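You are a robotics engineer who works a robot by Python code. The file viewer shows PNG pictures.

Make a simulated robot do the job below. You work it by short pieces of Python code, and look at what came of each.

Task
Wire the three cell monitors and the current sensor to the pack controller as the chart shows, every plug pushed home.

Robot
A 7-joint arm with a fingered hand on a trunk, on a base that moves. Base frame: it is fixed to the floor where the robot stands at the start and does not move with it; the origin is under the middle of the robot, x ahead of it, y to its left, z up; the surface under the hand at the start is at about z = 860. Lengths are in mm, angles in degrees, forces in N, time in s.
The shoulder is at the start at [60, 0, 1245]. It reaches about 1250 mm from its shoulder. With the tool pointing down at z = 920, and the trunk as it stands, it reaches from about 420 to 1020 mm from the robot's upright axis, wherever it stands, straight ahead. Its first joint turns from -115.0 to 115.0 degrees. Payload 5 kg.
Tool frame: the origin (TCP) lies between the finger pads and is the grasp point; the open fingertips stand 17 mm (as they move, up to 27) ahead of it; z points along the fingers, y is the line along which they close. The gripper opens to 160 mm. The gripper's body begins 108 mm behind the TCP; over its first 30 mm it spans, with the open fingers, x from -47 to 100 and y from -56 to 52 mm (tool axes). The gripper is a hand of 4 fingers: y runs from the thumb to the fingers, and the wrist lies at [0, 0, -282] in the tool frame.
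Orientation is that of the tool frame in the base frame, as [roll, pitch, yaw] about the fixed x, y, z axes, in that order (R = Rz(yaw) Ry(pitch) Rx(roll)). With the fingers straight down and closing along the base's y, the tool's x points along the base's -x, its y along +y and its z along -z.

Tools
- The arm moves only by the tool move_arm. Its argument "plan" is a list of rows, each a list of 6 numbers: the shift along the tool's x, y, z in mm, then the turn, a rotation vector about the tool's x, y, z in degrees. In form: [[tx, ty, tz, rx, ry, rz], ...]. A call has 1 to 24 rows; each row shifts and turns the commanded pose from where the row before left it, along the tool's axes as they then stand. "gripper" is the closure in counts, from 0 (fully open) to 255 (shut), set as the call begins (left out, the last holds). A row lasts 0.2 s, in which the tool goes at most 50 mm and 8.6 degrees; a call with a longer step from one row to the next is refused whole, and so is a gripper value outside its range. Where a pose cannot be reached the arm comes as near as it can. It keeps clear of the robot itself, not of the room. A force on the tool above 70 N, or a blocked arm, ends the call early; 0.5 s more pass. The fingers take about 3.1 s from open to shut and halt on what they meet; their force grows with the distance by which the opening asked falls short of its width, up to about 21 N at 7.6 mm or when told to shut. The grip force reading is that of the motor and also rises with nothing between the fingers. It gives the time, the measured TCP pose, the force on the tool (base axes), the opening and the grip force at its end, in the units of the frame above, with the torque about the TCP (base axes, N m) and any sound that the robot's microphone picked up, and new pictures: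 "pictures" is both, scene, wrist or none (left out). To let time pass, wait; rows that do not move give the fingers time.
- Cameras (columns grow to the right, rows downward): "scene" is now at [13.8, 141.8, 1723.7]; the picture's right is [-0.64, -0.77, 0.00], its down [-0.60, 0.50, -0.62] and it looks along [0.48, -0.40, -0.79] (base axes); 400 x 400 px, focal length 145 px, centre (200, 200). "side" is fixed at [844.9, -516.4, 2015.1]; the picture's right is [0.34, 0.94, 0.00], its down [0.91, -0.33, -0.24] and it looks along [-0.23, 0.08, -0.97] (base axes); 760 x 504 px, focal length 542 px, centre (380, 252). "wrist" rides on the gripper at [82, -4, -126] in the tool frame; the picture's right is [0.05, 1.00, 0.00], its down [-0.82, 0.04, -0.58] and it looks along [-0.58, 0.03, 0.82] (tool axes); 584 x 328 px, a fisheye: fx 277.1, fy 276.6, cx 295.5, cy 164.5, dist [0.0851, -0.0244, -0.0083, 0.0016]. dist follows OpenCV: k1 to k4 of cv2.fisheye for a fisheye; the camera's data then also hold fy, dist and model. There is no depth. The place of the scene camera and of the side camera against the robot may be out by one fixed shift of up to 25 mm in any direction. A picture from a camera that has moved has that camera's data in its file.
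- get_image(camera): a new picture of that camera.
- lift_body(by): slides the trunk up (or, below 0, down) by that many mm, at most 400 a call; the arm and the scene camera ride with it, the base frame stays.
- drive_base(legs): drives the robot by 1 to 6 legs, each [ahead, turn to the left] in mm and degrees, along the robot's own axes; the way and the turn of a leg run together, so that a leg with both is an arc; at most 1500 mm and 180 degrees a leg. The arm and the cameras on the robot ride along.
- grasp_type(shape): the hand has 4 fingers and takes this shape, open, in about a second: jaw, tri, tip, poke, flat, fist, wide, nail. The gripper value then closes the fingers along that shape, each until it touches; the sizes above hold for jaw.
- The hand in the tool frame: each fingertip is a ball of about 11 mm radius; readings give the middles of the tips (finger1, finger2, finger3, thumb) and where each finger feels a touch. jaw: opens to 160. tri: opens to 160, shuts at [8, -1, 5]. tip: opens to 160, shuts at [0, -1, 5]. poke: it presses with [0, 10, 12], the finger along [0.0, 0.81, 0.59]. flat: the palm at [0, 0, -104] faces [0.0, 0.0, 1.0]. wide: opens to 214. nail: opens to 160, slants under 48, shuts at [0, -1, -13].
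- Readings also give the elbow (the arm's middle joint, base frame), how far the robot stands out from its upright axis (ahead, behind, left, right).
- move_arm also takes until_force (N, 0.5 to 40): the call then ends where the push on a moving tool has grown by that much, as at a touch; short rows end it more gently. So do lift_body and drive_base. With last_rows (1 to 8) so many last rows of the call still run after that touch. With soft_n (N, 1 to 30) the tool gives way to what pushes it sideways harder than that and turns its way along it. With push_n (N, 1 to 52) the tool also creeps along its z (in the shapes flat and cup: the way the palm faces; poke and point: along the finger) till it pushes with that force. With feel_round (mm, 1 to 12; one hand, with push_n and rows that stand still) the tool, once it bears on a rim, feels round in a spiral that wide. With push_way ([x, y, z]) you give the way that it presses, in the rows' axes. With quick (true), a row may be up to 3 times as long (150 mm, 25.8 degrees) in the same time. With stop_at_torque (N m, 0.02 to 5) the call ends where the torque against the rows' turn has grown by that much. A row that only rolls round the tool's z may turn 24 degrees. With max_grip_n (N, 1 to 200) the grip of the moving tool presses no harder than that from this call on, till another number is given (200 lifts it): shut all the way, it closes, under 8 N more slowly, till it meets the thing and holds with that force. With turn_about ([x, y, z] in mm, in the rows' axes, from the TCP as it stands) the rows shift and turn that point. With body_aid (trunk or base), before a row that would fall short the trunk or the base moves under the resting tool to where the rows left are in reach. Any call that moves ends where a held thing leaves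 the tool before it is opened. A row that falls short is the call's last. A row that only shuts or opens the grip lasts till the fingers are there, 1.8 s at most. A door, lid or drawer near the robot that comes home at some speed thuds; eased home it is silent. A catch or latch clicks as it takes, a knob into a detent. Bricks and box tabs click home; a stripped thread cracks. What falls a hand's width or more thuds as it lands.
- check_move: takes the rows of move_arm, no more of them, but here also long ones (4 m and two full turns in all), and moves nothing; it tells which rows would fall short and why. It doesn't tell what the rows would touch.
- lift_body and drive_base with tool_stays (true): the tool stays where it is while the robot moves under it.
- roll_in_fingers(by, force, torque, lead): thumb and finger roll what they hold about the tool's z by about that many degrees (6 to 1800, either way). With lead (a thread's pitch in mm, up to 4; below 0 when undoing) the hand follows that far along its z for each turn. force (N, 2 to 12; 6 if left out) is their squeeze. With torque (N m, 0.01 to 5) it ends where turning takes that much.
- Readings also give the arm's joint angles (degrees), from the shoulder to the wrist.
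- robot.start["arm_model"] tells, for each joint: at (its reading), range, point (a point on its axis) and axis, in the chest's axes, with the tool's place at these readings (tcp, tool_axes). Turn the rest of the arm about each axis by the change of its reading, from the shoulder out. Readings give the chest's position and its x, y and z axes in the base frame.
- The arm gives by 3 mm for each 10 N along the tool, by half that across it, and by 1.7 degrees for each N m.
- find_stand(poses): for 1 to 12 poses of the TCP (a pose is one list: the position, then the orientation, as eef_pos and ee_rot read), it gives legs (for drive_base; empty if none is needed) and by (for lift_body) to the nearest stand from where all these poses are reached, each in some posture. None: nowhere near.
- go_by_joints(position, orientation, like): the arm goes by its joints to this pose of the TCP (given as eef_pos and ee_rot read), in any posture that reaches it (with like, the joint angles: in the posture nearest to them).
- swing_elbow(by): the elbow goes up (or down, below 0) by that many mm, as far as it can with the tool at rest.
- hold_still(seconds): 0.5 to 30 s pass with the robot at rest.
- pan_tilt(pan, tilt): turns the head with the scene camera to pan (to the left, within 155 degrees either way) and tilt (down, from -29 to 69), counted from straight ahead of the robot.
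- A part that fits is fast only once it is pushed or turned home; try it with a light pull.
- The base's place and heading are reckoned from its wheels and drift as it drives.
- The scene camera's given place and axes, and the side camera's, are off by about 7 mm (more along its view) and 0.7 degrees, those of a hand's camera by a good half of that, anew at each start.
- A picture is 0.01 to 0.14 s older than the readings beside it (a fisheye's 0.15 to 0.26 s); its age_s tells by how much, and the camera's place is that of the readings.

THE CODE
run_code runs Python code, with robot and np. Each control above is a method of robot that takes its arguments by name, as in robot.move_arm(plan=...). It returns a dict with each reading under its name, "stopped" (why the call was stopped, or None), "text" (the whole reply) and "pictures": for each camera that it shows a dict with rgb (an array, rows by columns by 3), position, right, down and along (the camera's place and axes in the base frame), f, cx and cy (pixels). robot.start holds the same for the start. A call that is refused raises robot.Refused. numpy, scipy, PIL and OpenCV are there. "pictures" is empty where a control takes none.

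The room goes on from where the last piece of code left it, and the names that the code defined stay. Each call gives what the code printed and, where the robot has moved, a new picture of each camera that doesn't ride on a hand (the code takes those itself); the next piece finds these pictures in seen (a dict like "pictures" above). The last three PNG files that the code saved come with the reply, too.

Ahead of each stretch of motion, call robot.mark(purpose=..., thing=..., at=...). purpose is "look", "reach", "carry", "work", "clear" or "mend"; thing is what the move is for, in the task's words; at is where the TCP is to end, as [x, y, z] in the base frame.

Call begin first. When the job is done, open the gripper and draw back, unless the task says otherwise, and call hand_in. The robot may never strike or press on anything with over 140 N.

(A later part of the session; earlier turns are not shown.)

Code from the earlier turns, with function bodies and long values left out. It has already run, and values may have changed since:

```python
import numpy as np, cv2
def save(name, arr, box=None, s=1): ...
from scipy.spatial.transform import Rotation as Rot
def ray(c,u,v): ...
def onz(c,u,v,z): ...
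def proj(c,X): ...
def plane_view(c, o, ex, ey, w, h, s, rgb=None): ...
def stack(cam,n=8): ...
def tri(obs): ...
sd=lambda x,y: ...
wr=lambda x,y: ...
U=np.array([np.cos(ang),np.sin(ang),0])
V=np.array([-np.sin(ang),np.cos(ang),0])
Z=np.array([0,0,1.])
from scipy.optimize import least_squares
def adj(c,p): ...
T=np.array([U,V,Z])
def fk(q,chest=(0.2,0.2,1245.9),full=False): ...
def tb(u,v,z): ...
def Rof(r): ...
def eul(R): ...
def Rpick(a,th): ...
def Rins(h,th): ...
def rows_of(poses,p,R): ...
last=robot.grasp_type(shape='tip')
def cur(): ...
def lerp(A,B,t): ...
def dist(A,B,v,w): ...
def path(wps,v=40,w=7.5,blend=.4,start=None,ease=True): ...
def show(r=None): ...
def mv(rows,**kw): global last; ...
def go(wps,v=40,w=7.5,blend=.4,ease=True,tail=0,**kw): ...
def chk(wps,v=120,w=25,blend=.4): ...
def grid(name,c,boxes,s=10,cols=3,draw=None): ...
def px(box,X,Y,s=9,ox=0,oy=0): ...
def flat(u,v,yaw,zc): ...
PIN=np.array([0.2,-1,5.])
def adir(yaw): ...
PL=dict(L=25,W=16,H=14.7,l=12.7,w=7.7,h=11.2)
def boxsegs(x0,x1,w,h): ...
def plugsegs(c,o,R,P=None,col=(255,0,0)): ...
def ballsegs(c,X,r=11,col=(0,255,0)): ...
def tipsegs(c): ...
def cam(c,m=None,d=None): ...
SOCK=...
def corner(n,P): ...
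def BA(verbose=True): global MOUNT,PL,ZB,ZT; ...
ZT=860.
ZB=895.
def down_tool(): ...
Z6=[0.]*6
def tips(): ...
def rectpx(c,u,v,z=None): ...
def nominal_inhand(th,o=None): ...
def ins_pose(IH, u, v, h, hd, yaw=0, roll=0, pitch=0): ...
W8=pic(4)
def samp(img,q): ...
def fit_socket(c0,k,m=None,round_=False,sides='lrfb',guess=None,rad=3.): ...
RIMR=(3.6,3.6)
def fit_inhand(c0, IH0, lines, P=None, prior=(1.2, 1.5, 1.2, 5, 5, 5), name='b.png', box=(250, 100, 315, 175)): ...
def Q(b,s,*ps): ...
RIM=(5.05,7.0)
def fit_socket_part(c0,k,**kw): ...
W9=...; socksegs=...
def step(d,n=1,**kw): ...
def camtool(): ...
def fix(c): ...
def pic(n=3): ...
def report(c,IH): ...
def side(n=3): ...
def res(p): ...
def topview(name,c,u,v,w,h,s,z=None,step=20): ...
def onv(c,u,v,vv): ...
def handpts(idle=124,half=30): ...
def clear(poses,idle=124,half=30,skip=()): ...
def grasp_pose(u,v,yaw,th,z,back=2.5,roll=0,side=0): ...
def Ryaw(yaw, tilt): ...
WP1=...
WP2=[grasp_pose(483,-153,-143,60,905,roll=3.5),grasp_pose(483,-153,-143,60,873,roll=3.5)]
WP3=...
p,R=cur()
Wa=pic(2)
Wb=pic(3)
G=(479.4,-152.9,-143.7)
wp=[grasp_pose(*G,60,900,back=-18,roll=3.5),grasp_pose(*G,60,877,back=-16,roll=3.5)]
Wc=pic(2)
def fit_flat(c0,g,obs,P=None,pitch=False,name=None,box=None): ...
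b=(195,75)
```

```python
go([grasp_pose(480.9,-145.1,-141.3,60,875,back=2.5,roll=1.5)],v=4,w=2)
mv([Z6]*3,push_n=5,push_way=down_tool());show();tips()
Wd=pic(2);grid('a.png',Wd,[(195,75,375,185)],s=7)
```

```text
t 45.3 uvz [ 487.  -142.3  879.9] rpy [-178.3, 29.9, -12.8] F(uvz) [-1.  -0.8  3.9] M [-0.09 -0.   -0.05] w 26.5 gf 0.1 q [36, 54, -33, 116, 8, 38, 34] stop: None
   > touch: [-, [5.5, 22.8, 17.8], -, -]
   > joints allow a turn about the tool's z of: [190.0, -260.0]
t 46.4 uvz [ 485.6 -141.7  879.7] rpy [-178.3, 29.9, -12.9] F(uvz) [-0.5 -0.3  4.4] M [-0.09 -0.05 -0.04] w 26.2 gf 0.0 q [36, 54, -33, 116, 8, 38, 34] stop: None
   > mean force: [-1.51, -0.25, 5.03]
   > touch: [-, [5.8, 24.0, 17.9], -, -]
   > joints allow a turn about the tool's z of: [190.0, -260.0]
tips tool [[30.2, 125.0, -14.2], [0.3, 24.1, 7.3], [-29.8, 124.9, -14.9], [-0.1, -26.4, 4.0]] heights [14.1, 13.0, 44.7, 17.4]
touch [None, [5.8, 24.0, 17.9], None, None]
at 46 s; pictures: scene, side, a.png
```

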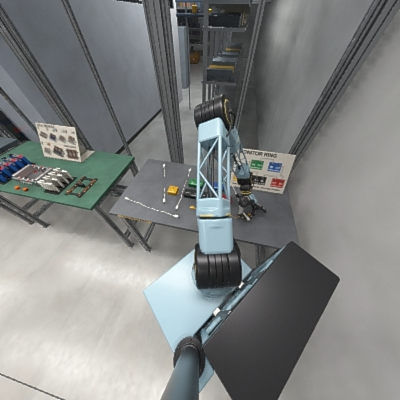

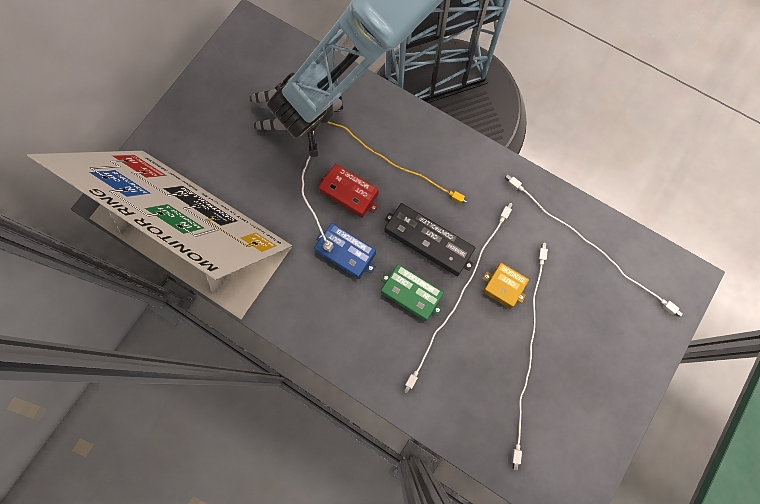

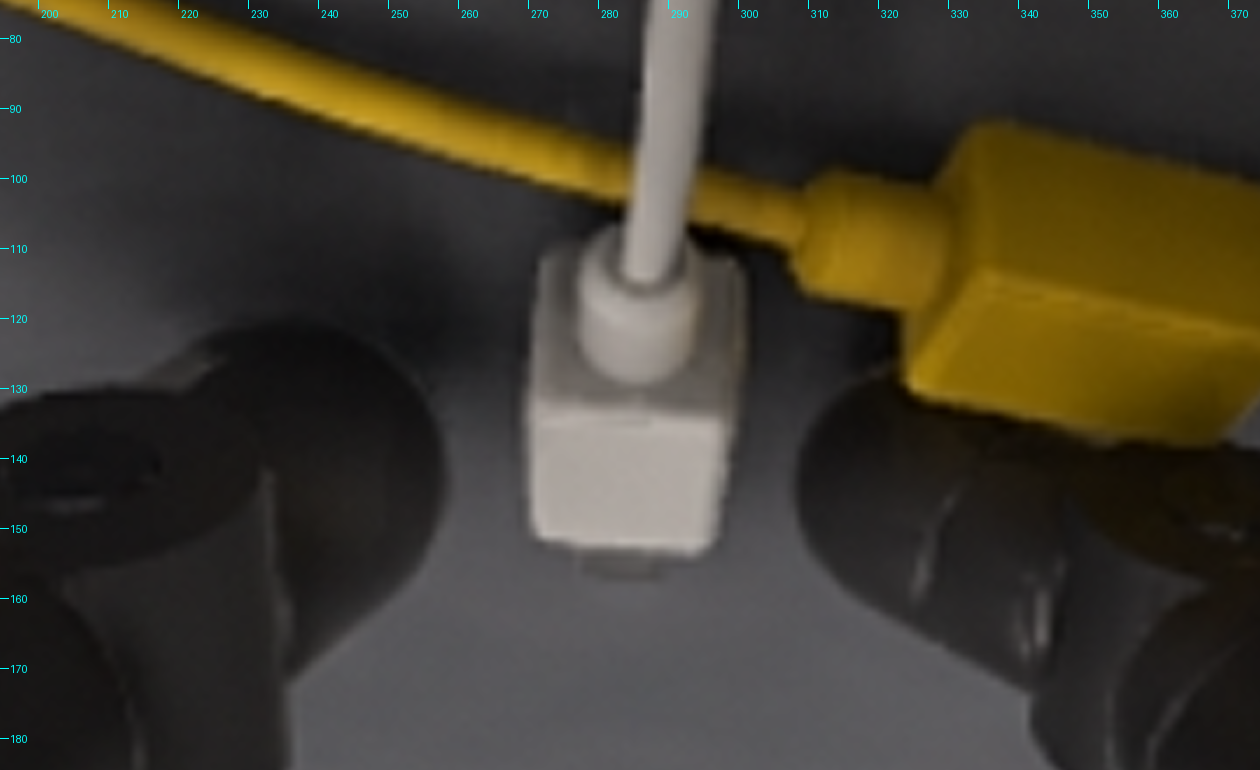

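```python
p,R=cur();a=adir(-141.3)
rv=[float(x) for x in R.T@a*0.6]
mv([[0,0,0]+rv]*2+[Z6],push_n=5,push_way=down_tool());show();tips()
mv([Z6]*2,gripper=255,push_n=4,push_way=down_tool());show();tips()
robot.mark(purpose='carry',thing='white lead plug to monitor C IN',at=list(WP3[-1][0]))
p,R=cur();go([(p+Z*30,R)],v=10);tips()
We=pic(2);grid('a.png',We,[(195,75,375,185)],s=7)
```

```text
t 47.3 uvz [ 485.5 -141.5  879.5] rpy [-179.3, 29.9, -13.3] F(uvz) [-0.6 -0.3  7.5] M [0.13 0.15 0.  ] w 26.1 gf 0.0 q [36, 54, -33, 116, 8, 38, 34] stop: None
   > touch: [-, [7.6, 24.1, 16.8], -, [7.2, -28.9, 19.4]]
   > joints allow a turn about the tool's z of: [190.0, -270.0]
tips tool [[30.2, 125.0, -14.2], [0.3, 24.1, 7.3], [-29.8, 124.9, -14.9], [-0.1, -26.4, 4.0]] heights [15.8, 13.2, 46.3, 16.8]
touch [None, [7.6, 24.1, 16.8], None, [7.2, -28.9, 19.4]]
t 48.2 uvz [ 485.4 -140.6  880.4] rpy [-179.2, 29.9, -13.2] F(uvz) [-0.5  1.9  7. ] M [0.07 0.08 0.05] w 8.6 gf 11.3 q [36, 54, -33, 116, 8, 38, 34] stop: None
   > mean force: [0.26, 1.79, 6.06]
   > touch: [-, [2.6, 9.1, 11.5], -, [4.8, -19.7, 16.7]]
   > joints allow a turn about the tool's z of: [190.0, -270.0]
tips tool [[30.2, 125.0, -14.2], [0.2, 15.9, 6.7], [-29.8, 124.9, -14.9], [-1.0, -21.2, 5.0]] heights [16.5, 14.7, 47.1, 17.2]
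touch [None, [2.6, 9.1, 11.5], None, [4.8, -19.7, 16.7]]
t 49.9 uvz [ 485.6 -143.   910. ] rpy [-179.5, 30.0, -13.6] F(uvz) [ 0.3 -0.5  0.1] M [-0.03 -0.    0.  ] w 11.7 gf 9.9 q [34, 51, -35, 117, 7, 40, 34] stop: None
   > touch: [-, [1.4, 6.9, 6.3], -, [-0.7, -9.0, 3.8]]
   > joints allow a turn about the tool's z of: [190.0, -270.0]
tips tool [[30.6, 97.3, 3.6], [0.9, 14.5, 5.8], [-29.9, 94.0, 5.4], [0.4, -19.6, 4.2]] heights [31.2, 44.8, 60.0, 46.7]
touch [None, [1.4, 6.9, 6.3], None, [-0.7, -9.0, 3.8]]
at 50 s; pictures: scene, side, a.png
```

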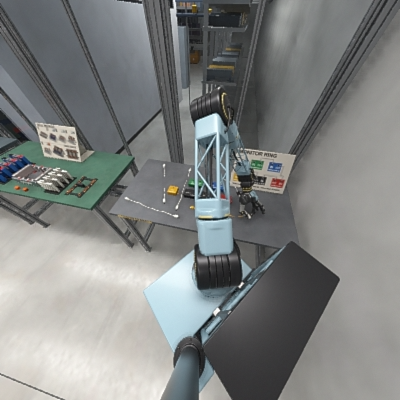

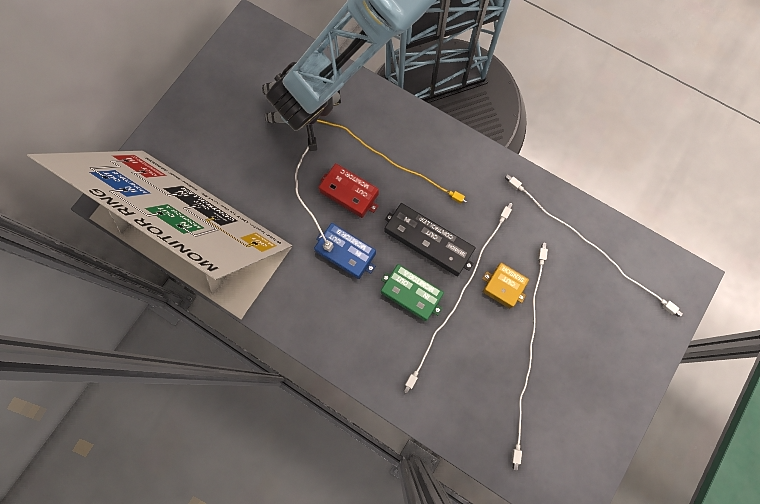

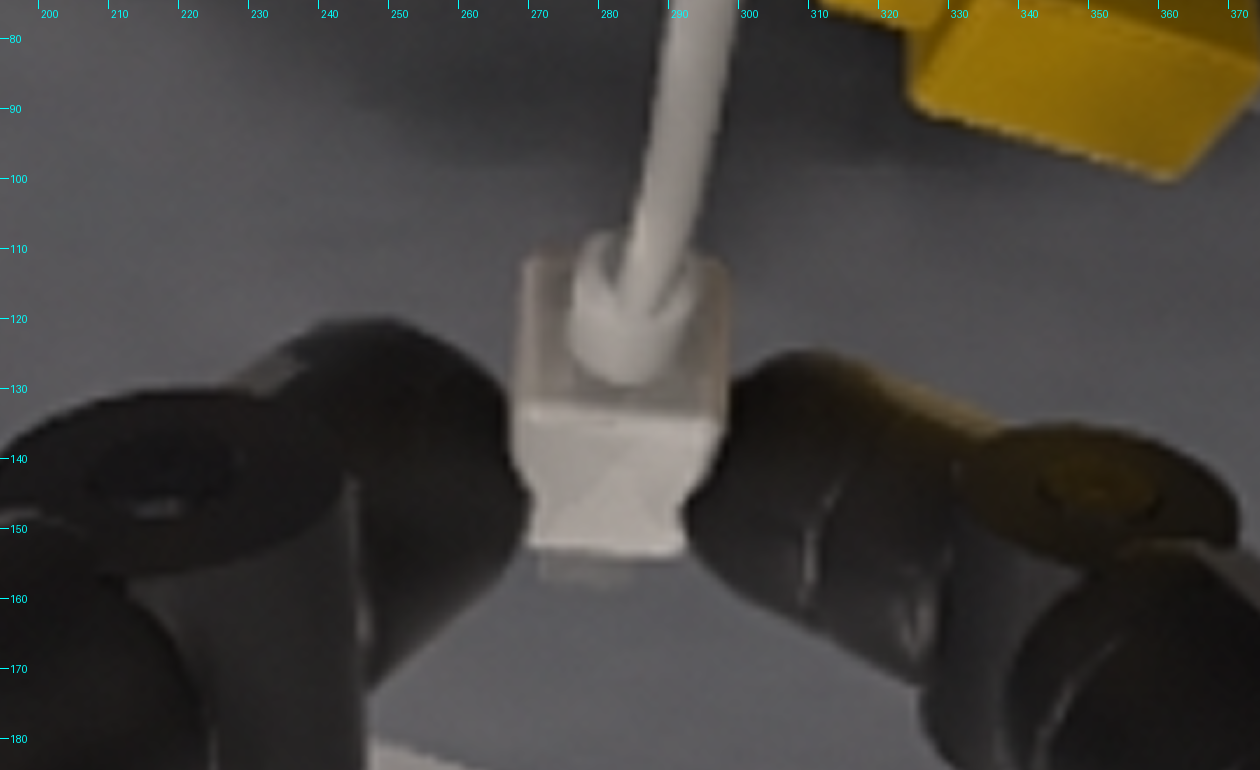

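```python
b=(195,75)
IH=fit_inhand(We,nominal_inhand(60),[('rrb','rrt',Q(b,7,(521,280),(511,395))),('rlb','rlt',Q(b,7,(733,290),(727,400))),('rrb','rlb',Q(b,7,(545,250),(710,259))),('rrt','rlt',Q(b,7,(535,404),(705,415))),('frt','flt',Q(b,7,(545,549),(670,557))),('nrt','nlt',Q(b,7,(555,583),(615,587))),('mrt','nrt',Q(b,7,(538,567))),('mlt','nlt',Q(b,7,(632,572)))],prior=(2,1.5,1.2,5,5,8))
for h in(25,-12.6):
    P1=ins_pose(IH,*SOCK['C_IN'],h,V);clear([P1],94,19)
    print([(T@(P1[0]+P1[1]@np.array(t))-[0,0,ZB]).round(1) for t in [(0.6,-25,9.8),(0.9,14.5,5.8)]])
```

```text
shift/turn [-1.18  0.67 -0.63 -0.44  2.74 -5.16] res px [-0.5 -0.8  1.   0.5 -1.3 -0.5  0.5  0.9 -0.3 -0.1  0.4  0.4 -0.9  0.7] theta 57.3 nose tip [-19.2  -4.1  26.8] pinch in plug frame [-2.6 -1.   8. ]
clearance: {'C': (37, 0, [0.0, -23.0, 7.0])}
[array([605.7,  11.5,  48.9]), array([644.8,   8.1,  54.8])]
clearance: {'C': (-1, 0, [0.0, -23.0, 7.0]), 'table': (21, 0, [-30.0, 94.0, 5.0])}
[array([605.7,  11.5,  11.3]), array([644.8,   8.1,  17.2])]
at 50 s; pictures: b.png
```

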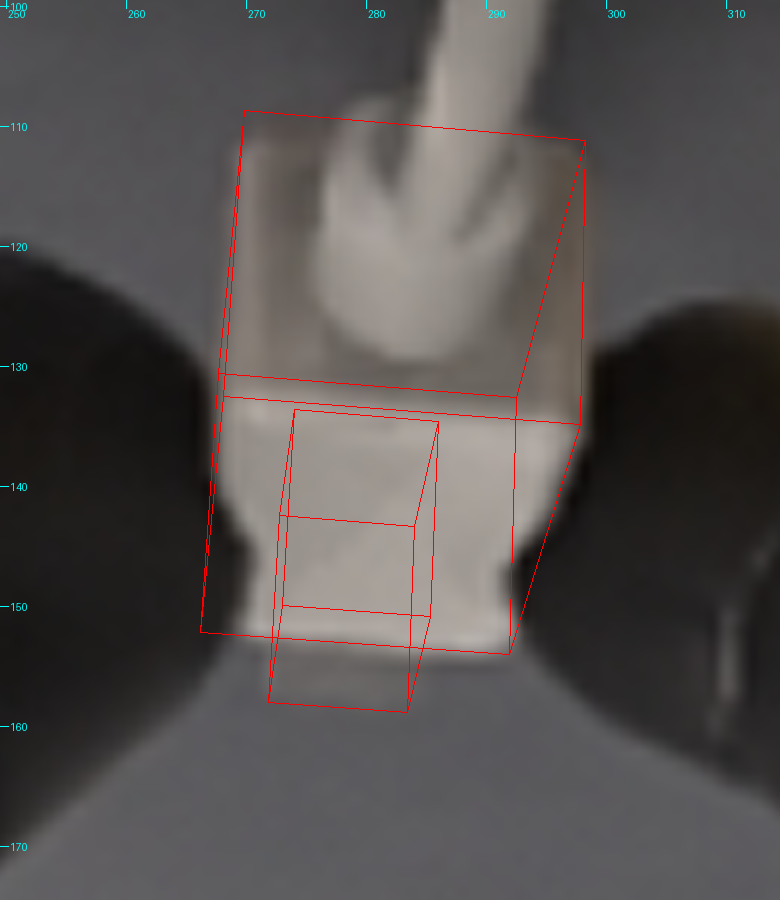

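```python
p,R=cur()
hv=ins_pose(IH,SOCK['C_IN'][0],SOCK['C_IN'][1]+6,25,V)
wp=[(tb(505,-125,950),Ryaw(45,-15)),(tb(585,-50,985),Ryaw(75,30)),hv]
chk(wp,v=60,w=12);clear(path(wp),94,19)
go(wp,v=30,w=7,tail=1);tips()
Wf=pic(3);save('a.png',Wf['rgb'],None,2)
p,R=Wf['tcp'];grid('b.png',Wf,[(245,100,320,190)],s=11)
```

```text
9 rows: every row is in reach
clearance: {'C': (37, 14, [0.0, -23.0, 7.0]), 'table': (29, 0, [30.0, 94.0, 5.0])}
t 53.8 uvz [629.2  11.2 946.5] rpy [170.4, -56.9, 45.5] F(uvz) [ 0.7 -0.8  1.2] M [ 0.02 -0.01 -0.01] w 11.5 gf 9.6 q [99, 58, 28, 104, 36, 53, -58] stop: None
   > touch: [-, [0.5, 7.1, 5.1], -, [-1.0, -8.9, 4.2]]
   > joints allow a turn about the tool's z of: [250.0, -40.0]
tips tool [[30.0, 94.4, 5.4], [0.9, 14.5, 5.8], [-29.9, 94.0, 5.4], [0.4, -19.6, 4.2]] heights [117.7, 85.9, 67.5, 83.2]
touch [None, [0.5, 7.1, 5.1], None, [-1.0, -8.9, 4.2]]
at 54 s; pictures: scene, side, a.png, b.png
```

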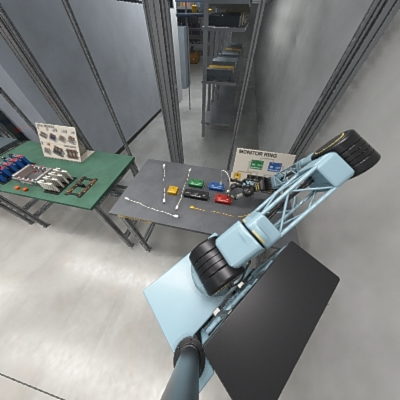

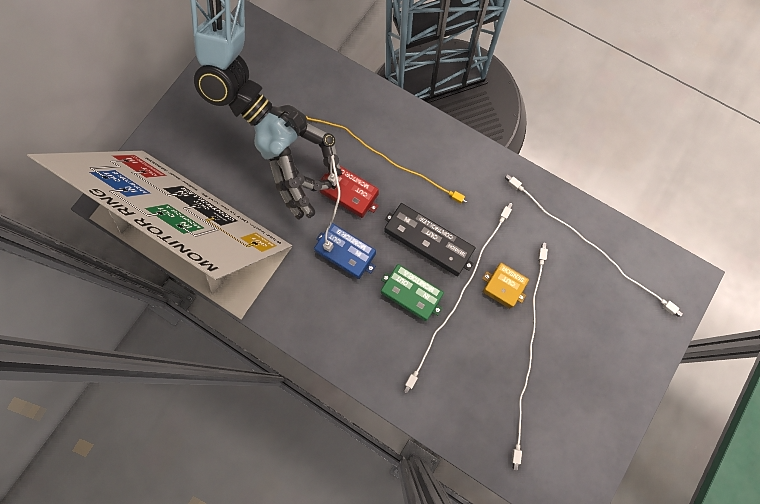

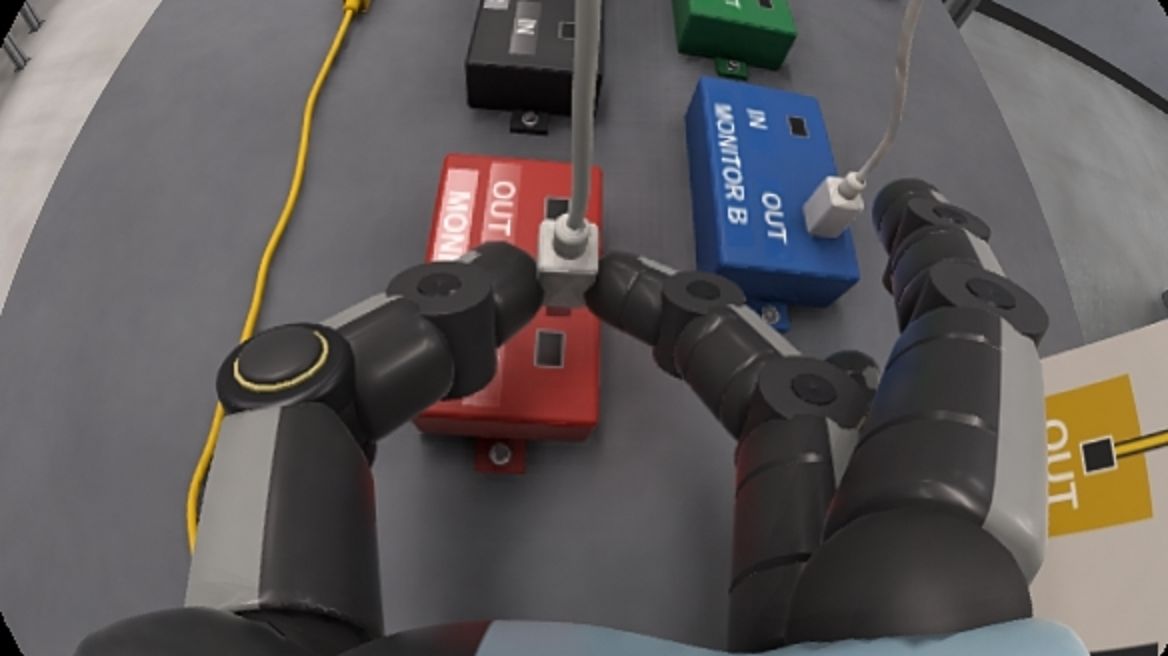

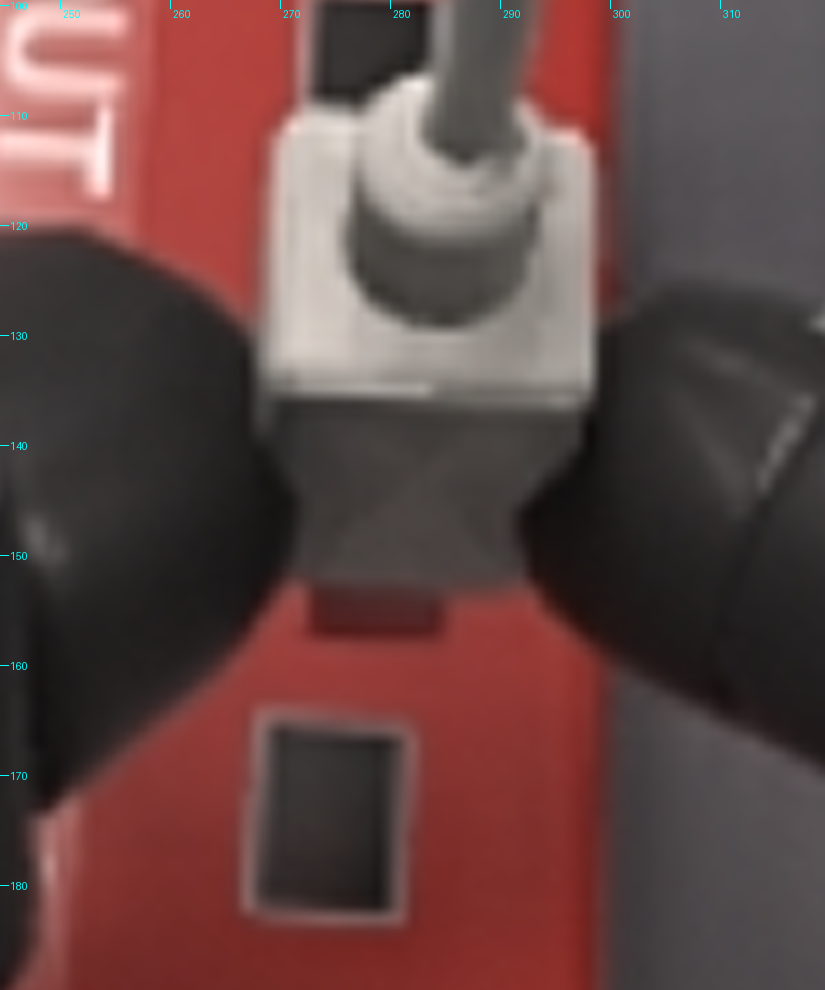

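```python
def std_lines(b,s,L,R_,B,Tp,F,N,NL=None,NR=None):
    ls=[('rrb','rrt',Q(b,s,*L)),('rlb','rlt',Q(b,s,*R_)),('rrb','rlb',Q(b,s,*B)),('rrt','rlt',Q(b,s,*Tp)),('frt','flt',Q(b,s,*F))]
    if N:ls.append(('nrt','nlt',Q(b,s,*N)))
    if NL:ls.append(('mrt','nrt',Q(b,s,*NL)))
    if NR:ls.append(('mlt','nlt',Q(b,s,*NR)))
    return ls
IH=fit_inhand(Wf,IH,std_lines((245,100),11,[(271,160),(258,370)],[(597,170),(596,380)],[(315,112),(565,127)],[(290,398),(560,409)],[(310,587),(490,596)],[(325,637),(430,640)],[(308,615)],[(445,618)]),prior=(2,1.5,1.,5,5,5))
report(Wf,IH)
s=fit_socket(Wf,'C_IN');fit_socket(Wf,'B_IN');fit_socket(Wf,'C_IN','size')
```

```text
shift/turn [-3.43 -0.07  2.17 -1.35  3.48  0.44] res px [ 0.1 -0.2  0.2  0.1  0.2  0.3 -0.4 -0.1 -0.  -0.  -0.1  0.  -0.2  0.2] theta 53.8 nose tip [-16.6  -3.7  24.4] pinch in plug frame [ 0.4 -1.   5.8]
nose tip [627.8  22.1 919.6] height over top 26.0 axis lean (u,v) deg [0.5 3.5] yaw -1.6
C_IN [627.29  14.25] score 20.1
B_IN [747.13 144.71] score 18.6
C_IN [627.29  14.22   5.     6.94] score 20.2
at 54 s; pictures: b.png
```

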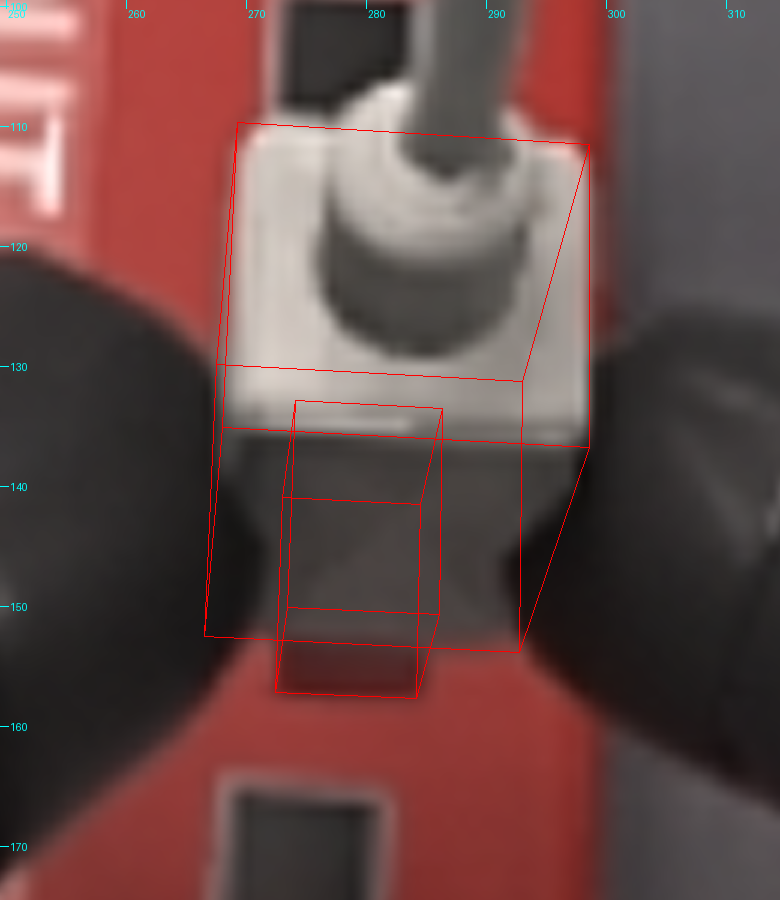

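```python
b=(195,75)
x=fit_flat(Wd,(481,-145,-141),list(zip(['rrt','rlt','frt','flt','nrt','nlt','rlb','rrb'],Q(b,7,(526,403),(729,412),(533,546),(716,556),(582,576),(667,580),(746,253),(542,245)))),pitch=False)
PINCH=np.array([0,-2.5,5.])
def fit_inhand(c0,IH0,lines,P=None,along=(-2.7,.8),up=(7.3,.4),name='b.png',box=(250,100,315,175),sd_rot=6):
    P=P or PL;c=cam(c0);p,R=c0['tcp']
    def pose(x): return IH0[0]+IH0[1]@x[:3],IH0[1]@Rot.from_rotvec(np.radians(x[3:])).as_matrix()
    def res(x):
        o,Rp=pose(x);r=[]
        for a,b,qs in lines:
            ca,cb_=corner(a,P),corner(b,P);sg=.3
            if a=='rrt' and b=='rlt':ca=ca+[.7,0,0];cb_=cb_+[.7,0,0];sg=.5
            if a=='frt' and b=='flt':ca=ca-[.5,0,0];cb_=cb_-[.5,0,0];sg=.4
            A,B=proj(c,p+(o+np.array([ca,cb_])@Rp.T)@R.T);d=(B-A)/np.linalg.norm(B-A)
            r+=[((q[0]-A[0])*d[1]-(q[1]-A[1])*d[0])/sg for q in qs]
        pp=Rp.T@(PINCH-o)
        return np.concatenate([r,[(pp[0]-along[0])/along[1],pp[1]/2,(pp[2]-up[0])/up[1]],x[3:]/sd_rot])
    s=least_squares(res,np.zeros(6));o,Rp=pose(s.x)
    print('turn',s.x[3:].round(1),'res',(s.fun[:-6]).round(1),'theta',round(np.degrees(np.arctan2(-Rp[0,0],Rp[2,0])),1),'nose tip',(o+Rp[:,0]*(P['L']/2+P['l'])).round(1),'pinch in plug frame',(Rp.T@(PINCH-o)).round(1))
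    if name:grid(name,c0,[box],s=12,draw=plugsegs(c,p+R@o,R@Rp,P))
    return o,Rp
b=(245,100)
I8=fit_inhand(W8,nominal_inhand(50),[('rrb','rrt',Q(b,11,(248,170),(243,390))),('rlb','rlt',Q(b,11,(573,175),(573,390))),('rrb','rlb',Q(b,11,(300,131),(540,140))),('rrt','rlt',Q(b,11,(290,410),(530,411))),('frt','flt',Q(b,11,(300,590),(500,592))),('nrt','nlt',Q(b,11,(350,630),(440,631))),('mlt','nlt',Q(b,11,(461,615)))],name=None)
report(W9,I8)
IH=fit_inhand(Wf,nominal_inhand(58),std_lines((245,100),11,[(271,160),(260,370)],[(597,170),(596,380)],[(315,112),(565,127)],[(290,398),(560,409)],[(310,587),(490,596)],[(325,637),(430,640)],[(308,615)],[(445,618)]))
report(Wf,IH)
```

```text
u,v,yaw,dz,pitch,roll [ 481.  -144.5 -141.6   -0.9    1.6   -0. ] res [-0.1 -0.5  0.6  0.1  0.3 -0.3 -0.2 -0.1  0.3  1.7 -0.3  1.8 -0.7 -0.4
  0.1 -1.2]
pinch in plug frame [-3.  -1.   8.6]
turn [-1.9 -2.8 -1.4] res [-1.  -0.1  0.8  0.3  0.1 -0.9  0.5  1.2 -1.3 -1.   0.5  0.7  0. ] theta 52.9 nose tip [-18.3  -2.5  27.7] pinch in plug frame [-3.  -0.9  7. ]
nose tip [748.8  85.2 895.7] height over top 2.0 axis lean (u,v) deg [-0.5  0.6] yaw 0.6
turn [-1.4  3.3 -4.8] res [-0.8 -1.   1.2  0.9  0.6  1.  -1.1 -0.3 -1.2 -1.1  0.   0.7 -0.9  0.7] theta 54.8 nose tip [-17.9  -3.8  26.2] pinch in plug frame [-1.5 -1.2  6.9]
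nose tip [628.   22.8 917.6] height over top 24.0 axis lean (u,v) deg [0.4 2.5] yaw -1.4
at 54 s; pictures: b.png
```

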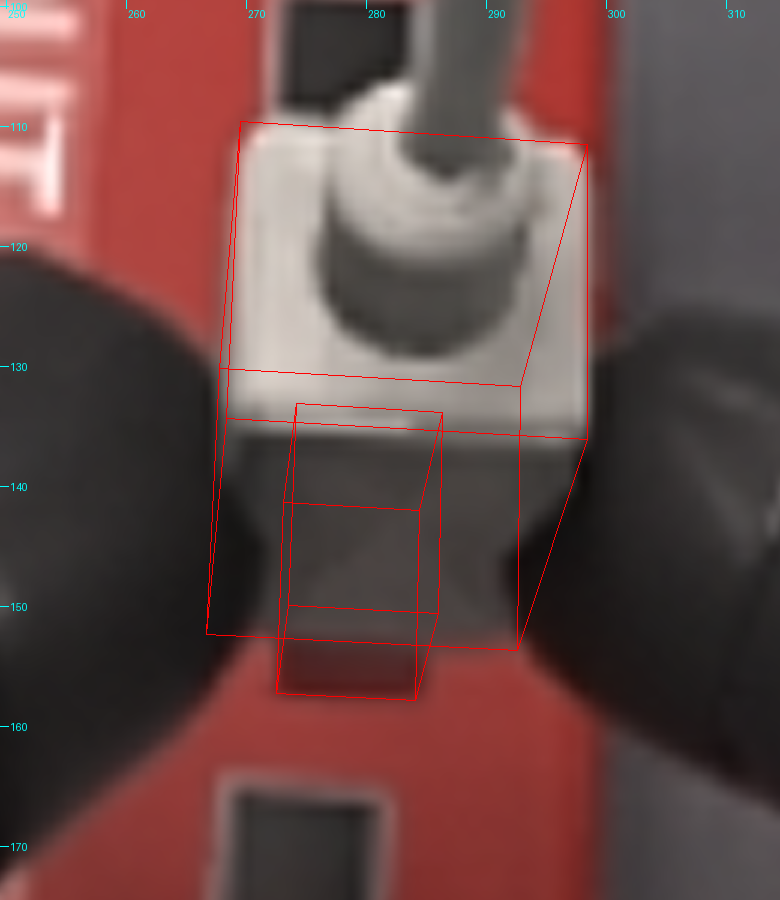

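```python
def go(wps,v=40,w=7.5,blend=.4,ease=True,tail=0,start=None,**kw):
    st=start or cur()
    rows=rows_of(path(wps,v,w,blend,start=st,ease=ease),*st)+[[0.]*6]*tail
    n=int(np.ceil(len(rows)/24));k=int(np.ceil(len(rows)/n))
    for i in range(0,len(rows),k):
        mv(rows[i:i+k],**kw)
        if last['stopped']:break
    show();return last
def near_check(IH,k,sides,round_=False,P=None):
    W=pic(3);p,R=W['tcp'];c=cam(W);report(W,IH)
    grid('a.png',W,[(250,110,315,180)],s=11)
    s=fit_socket(W,k,sides=sides,round_=round_)
    grid('b.png',W,[(250,110,315,180)],s=11,draw=plugsegs(c,p+R@IH[0],R@IH[1],P)+socksegs(c,*s[:2],d=RIMR if round_ else RIM));return W,s
go([ins_pose(IH,*s[:2],3,V,roll=1)],v=10,w=3,tail=1,start=Wf['tcp'])
Wg,s2=near_check(IH,'C_IN','rfb')
```

```text
t 55.2 uvz [629.6   3.6 927.3] rpy [173.5, -54.6, 41.3] F(uvz) [ 0.5 -0.   0.2] M [0.01 0.01 0.  ] w 11.6 gf 9.1 q [98, 58, 27, 104, 36, 51, -57] stop: None
   > touch: [-, [0.4, 6.8, 5.6], -, [-1.4, -9.3, 4.2]]
   > joints allow a turn about the tool's z of: [250.0, -40.0]
nose tip [627.1  14.5 897.5] height over top 3.9 axis lean (u,v) deg [-1.1  0. ] yaw 0.2
C_IN [627.3   14.89] score 9.5
at 55 s; pictures: scene, side, a.png, b.png
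```

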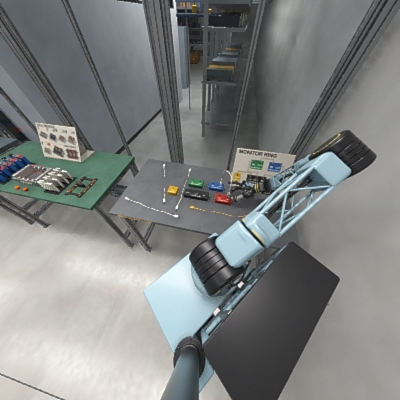

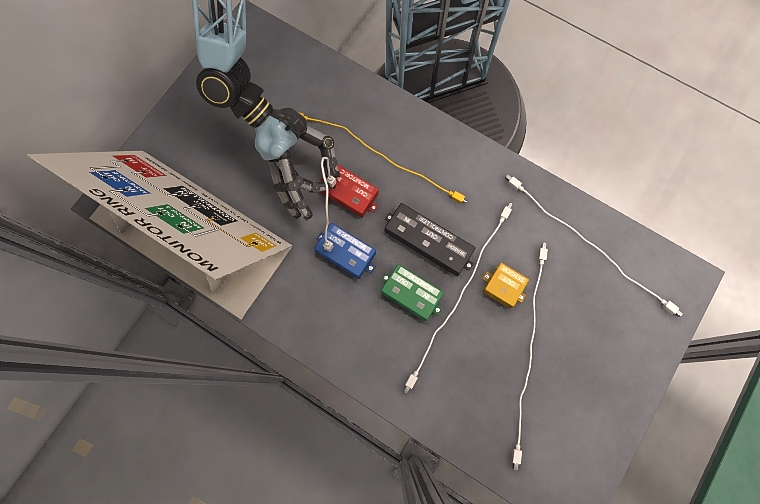

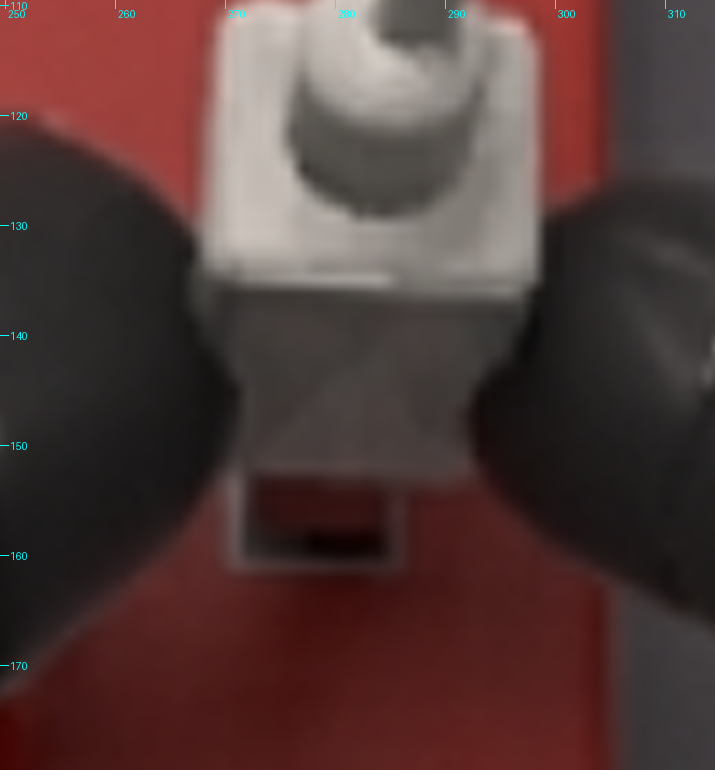

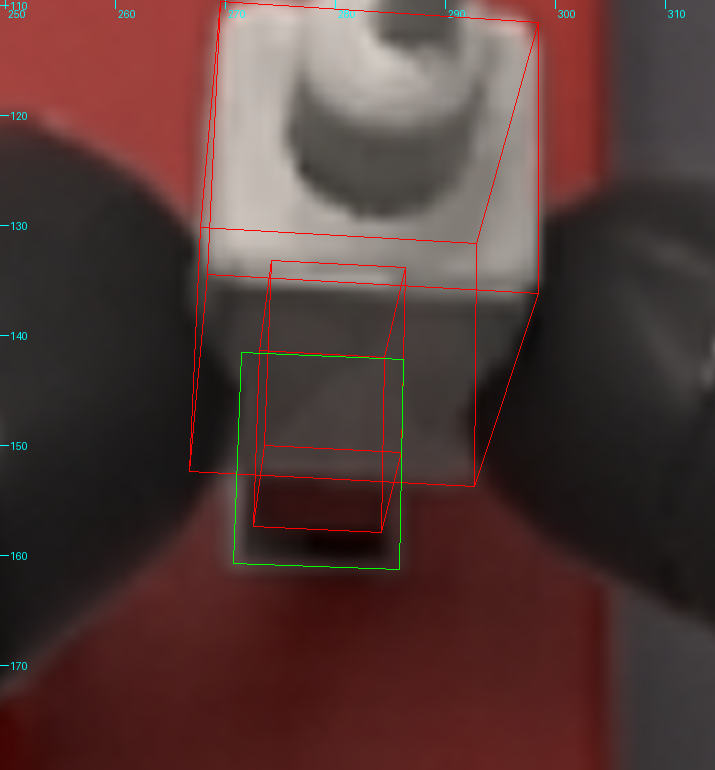

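```python
robot.mark(purpose='work',thing='white lead plug into monitor C IN',at=list(cur()[0]-Z*16))
z0=Wg['tcp'][0][2]-3.9
step(-Z*15+U*.3+V*.4,9,until_force=5);print('depth',z0-cur()[0][2]);tips()
W=pic(2);grid('b.png',W,[(240,95,325,180)],s=10)
```

```text
t 57.4 uvz [630.    3.3 914.7] rpy [173.6, -54.7, 41.3] F(uvz) [-1.1  0.2  3.8] M [ 0.04 -0.01  0.  ] w 10.9 gf 20.9 q [98, 60, 26, 104, 36, 50, -58] stop: None
   > touch: [-, [-0.5, 7.1, 6.2], -, [-0.9, -9.4, 4.6]]
   > joints allow a turn about the tool's z of: [250.0, -40.0]
depth 8.855793832629502
tips tool [[30.0, 94.4, 5.4], [-0.5, 13.9, 6.0], [-29.9, 94.0, 5.4], [-0.7, -18.1, 4.0]] heights [82.6, 52.1, 33.7, 51.1]
touch [None, [-0.5, 7.1, 6.2], None, [-0.9, -9.4, 4.6]]
at 57 s; pictures: scene, side, b.png
```

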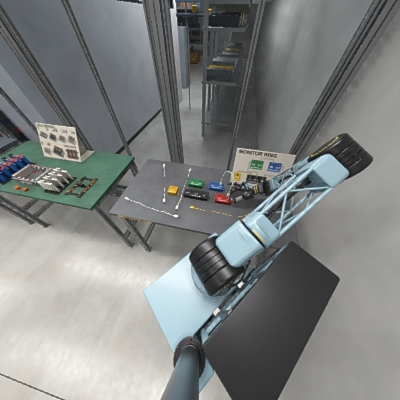

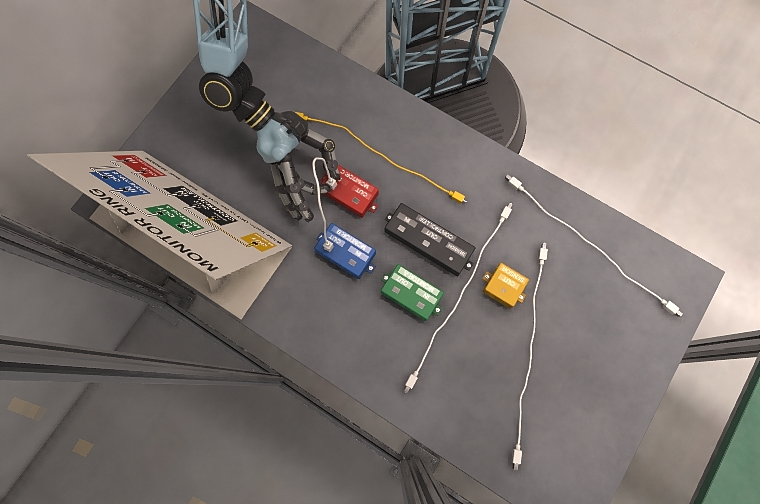

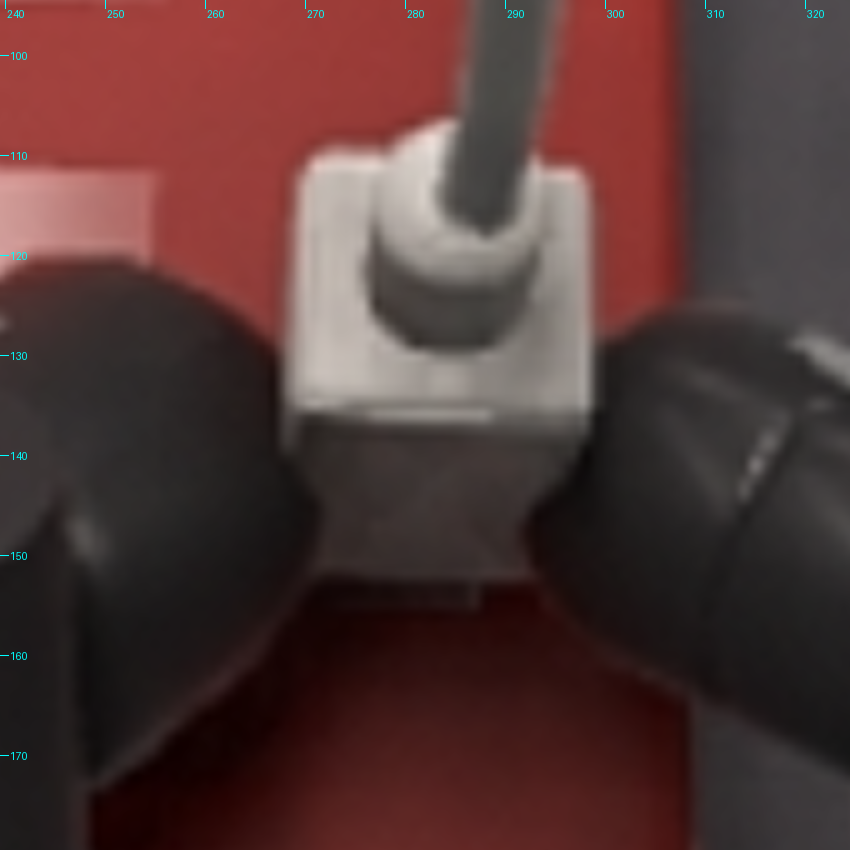

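```python
def press(h,F=23,shift=3,roll=0,n=4,tail=5):
    R=cur()[1];r=[float(x) for x in R.T@(h*shift)/n]+[float(x) for x in R.T@(V*roll)/n]
    mv([r]*n+[Z6]*tail,push_n=F,push_way=down_tool(),turn_about=[0.,-2.5,5.]);show();tips();print('depth',round(z0-cur()[0][2],1))
press(V,roll=2.5)
W=pic(2);grid('b.png',W,[(240,95,325,180)],s=10)
```

```text
t 59.4 uvz [630.4   4.6 911.6] rpy [177.6, -55.1, 38.0] F(uvz) [ 0.2 -3.3 21.4] M [0.2  0.18 0.01] w 11.3 gf 21.2 q [97, 60, 25, 103, 35, 52, -55] stop: None
   > mean force: [-2.64, -2.1, 22.02]
   > touch: [-, [-0.4, 7.4, 4.1], -, [-1.4, -11.9, 7.4]]
   > joints allow a turn about the tool's z of: [250.0, -50.0]
tips tool [[30.0, 94.4, 5.4], [-0.2, 14.5, 6.7], [-29.9, 94.0, 5.4], [0.5, -17.9, 3.2]] heights [75.8, 48.4, 26.6, 50.2]
touch [None, [-0.4, 7.4, 4.1], None, [-1.4, -11.9, 7.4]]
depth 12.0
at 59 s; pictures: scene, side, b.png
```

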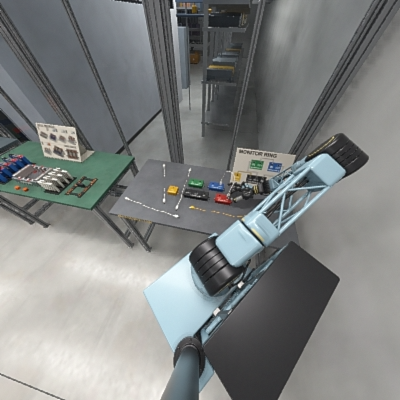

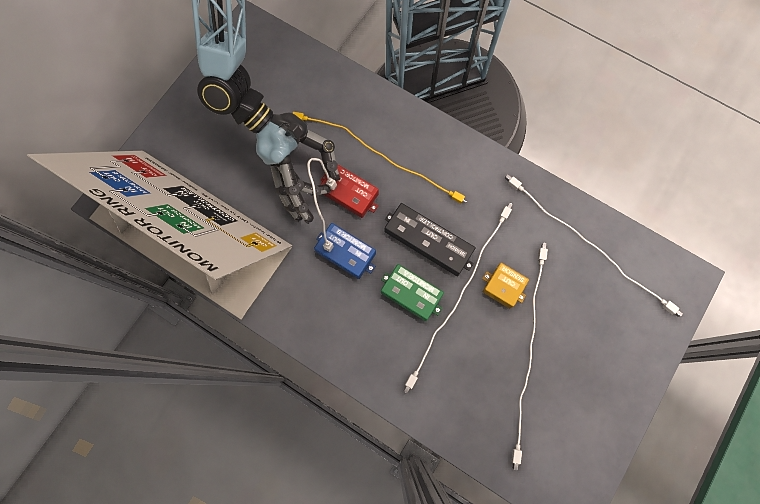

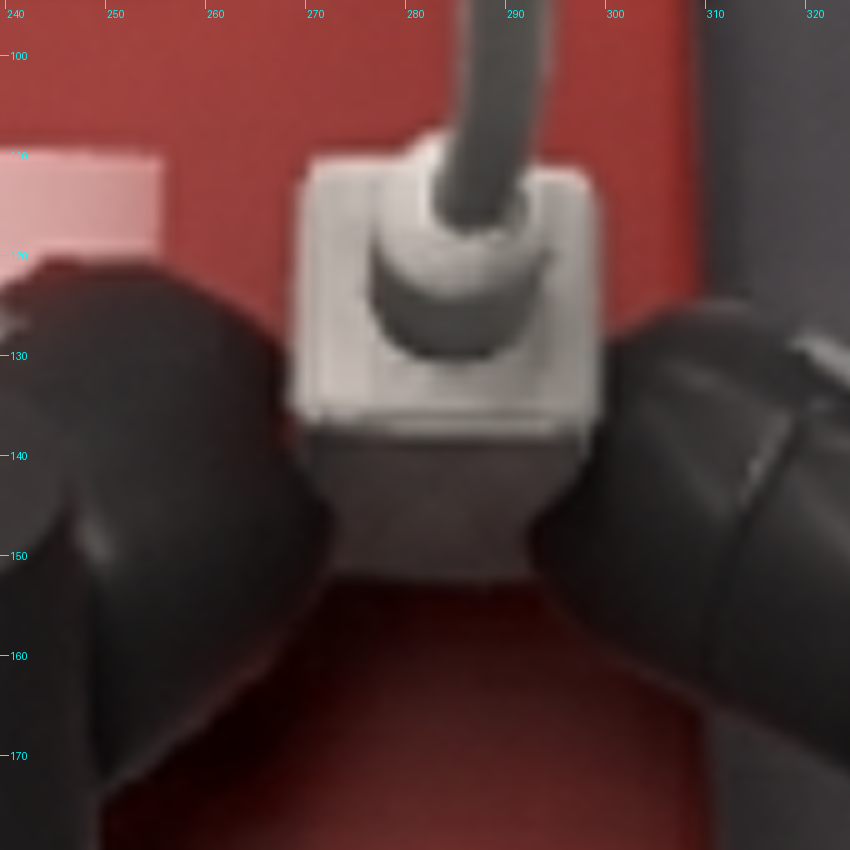

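```python
press(V,F=33,shift=1.5,roll=2,n=2,tail=4)
W=pic(2);grid('b.png',W,[(240,95,325,180)],s=10)
```

```text
t 60.8 uvz [630.1   4.6 910.2] rpy [-178.4, -55.0, 34.8] F(uvz) [-0.1 -4.4 31. ] M [0.23 0.13 0.01] w 11.8 gf 20.7 q [96, 60, 24, 102, 35, 54, -53] stop: None
   > mean force: [-3.85, -3.69, 32.2]
   > touch: [-, [0.2, 6.9, 5.9], -, [-1.4, -12.1, 7.2]]
   > joints allow a turn about the tool's z of: [250.0, -60.0]
tips tool [[30.0, 94.4, 5.4], [-0.2, 14.5, 6.7], [-29.9, 94.0, 5.4], [0.5, -17.9, 3.2]] heights [70.6, 46.4, 21.5, 49.5]
touch [None, [0.2, 6.9, 5.9], None, [-1.4, -12.1, 7.2]]
depth 13.4
at 61 s; pictures: scene, side, b.png
```

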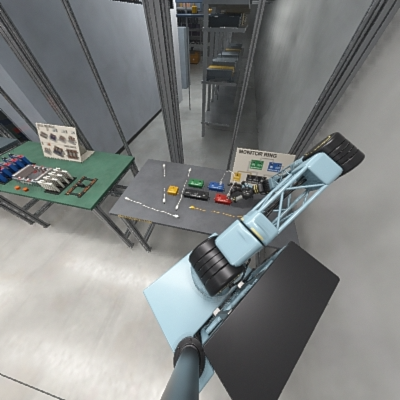

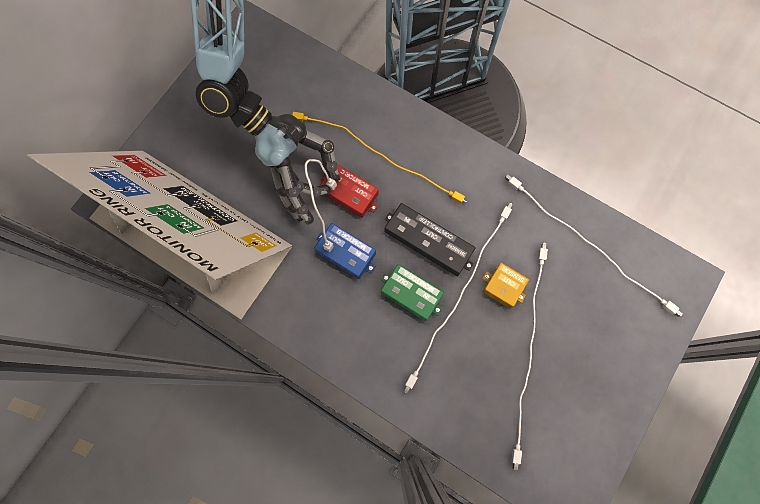

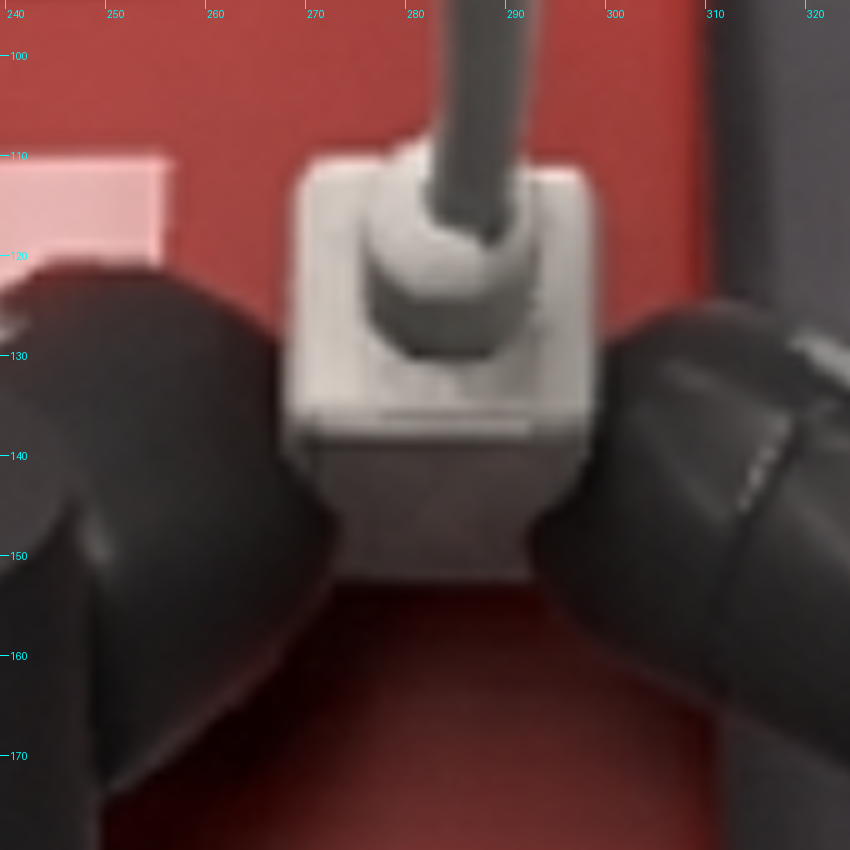

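```python
I2=fit_inhand(W,IH,std_lines((240,95),10,[(294,200),(281,400)],[(598,210),(599,410)],[(330,155),(560,166)],[(320,438),(560,440)],[(345,581),(515,584)],None),along=(0,3),up=(6.5,1),name=None);report(W,I2)
step(Z*14-V*3,3,tail=1)
robot.mark(purpose='mend',thing='white lead plug in monitor C IN',at=list(cur()[0]+Z*7+V*6))
mv([Z6]*2,gripper=212);show()
W=pic(2);grid('a.png',W,[(240,95,325,180)],s=10)
```

```text
turn [-0.2  4.1  2.6] res [ 0.4 -0.8 -0.1  0.6  0.7  0.3 -1.4 -0.  -0.7  0. ] theta 50.6 nose tip [-13.9  -2.   22.1] pinch in plug frame [ 3.8 -1.5  4.4]
nose tip [626.6  14.4 886.1] height over top -7.6 axis lean (u,v) deg [-3.2  4.5] yaw 0.3
t 61.7 uvz [629.7   4.  912.1] rpy [-178.7, -54.5, 35.0] F(uvz) [ 3.9 -1.3 -4.6] M [-0.04 -0.11 -0.03] w 11.0 gf 21.3 q [96, 59, 24, 102, 35, 53, -53] stop: None
   > touch: [-, [-0.2, 6.8, 5.9], -, [0.2, -9.3, 3.4]]
   > joints allow a turn about the tool's z of: [250.0, -60.0]
t 63.9 uvz [629.8   3.8 912. ] rpy [-178.8, -54.4, 35.0] F(uvz) [-0.3  0.1  0.1] M [ 0.01  0.01 -0.01] w 28.3 gf 0.0 q [96, 59, 24, 102, 35, 53, -53] stop: None
   > mean force: [0.0, -0.02, -0.24]
   > joints allow a turn about the tool's z of: [250.0, -60.0]
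at 64 s; pictures: scene, side, a.png
```

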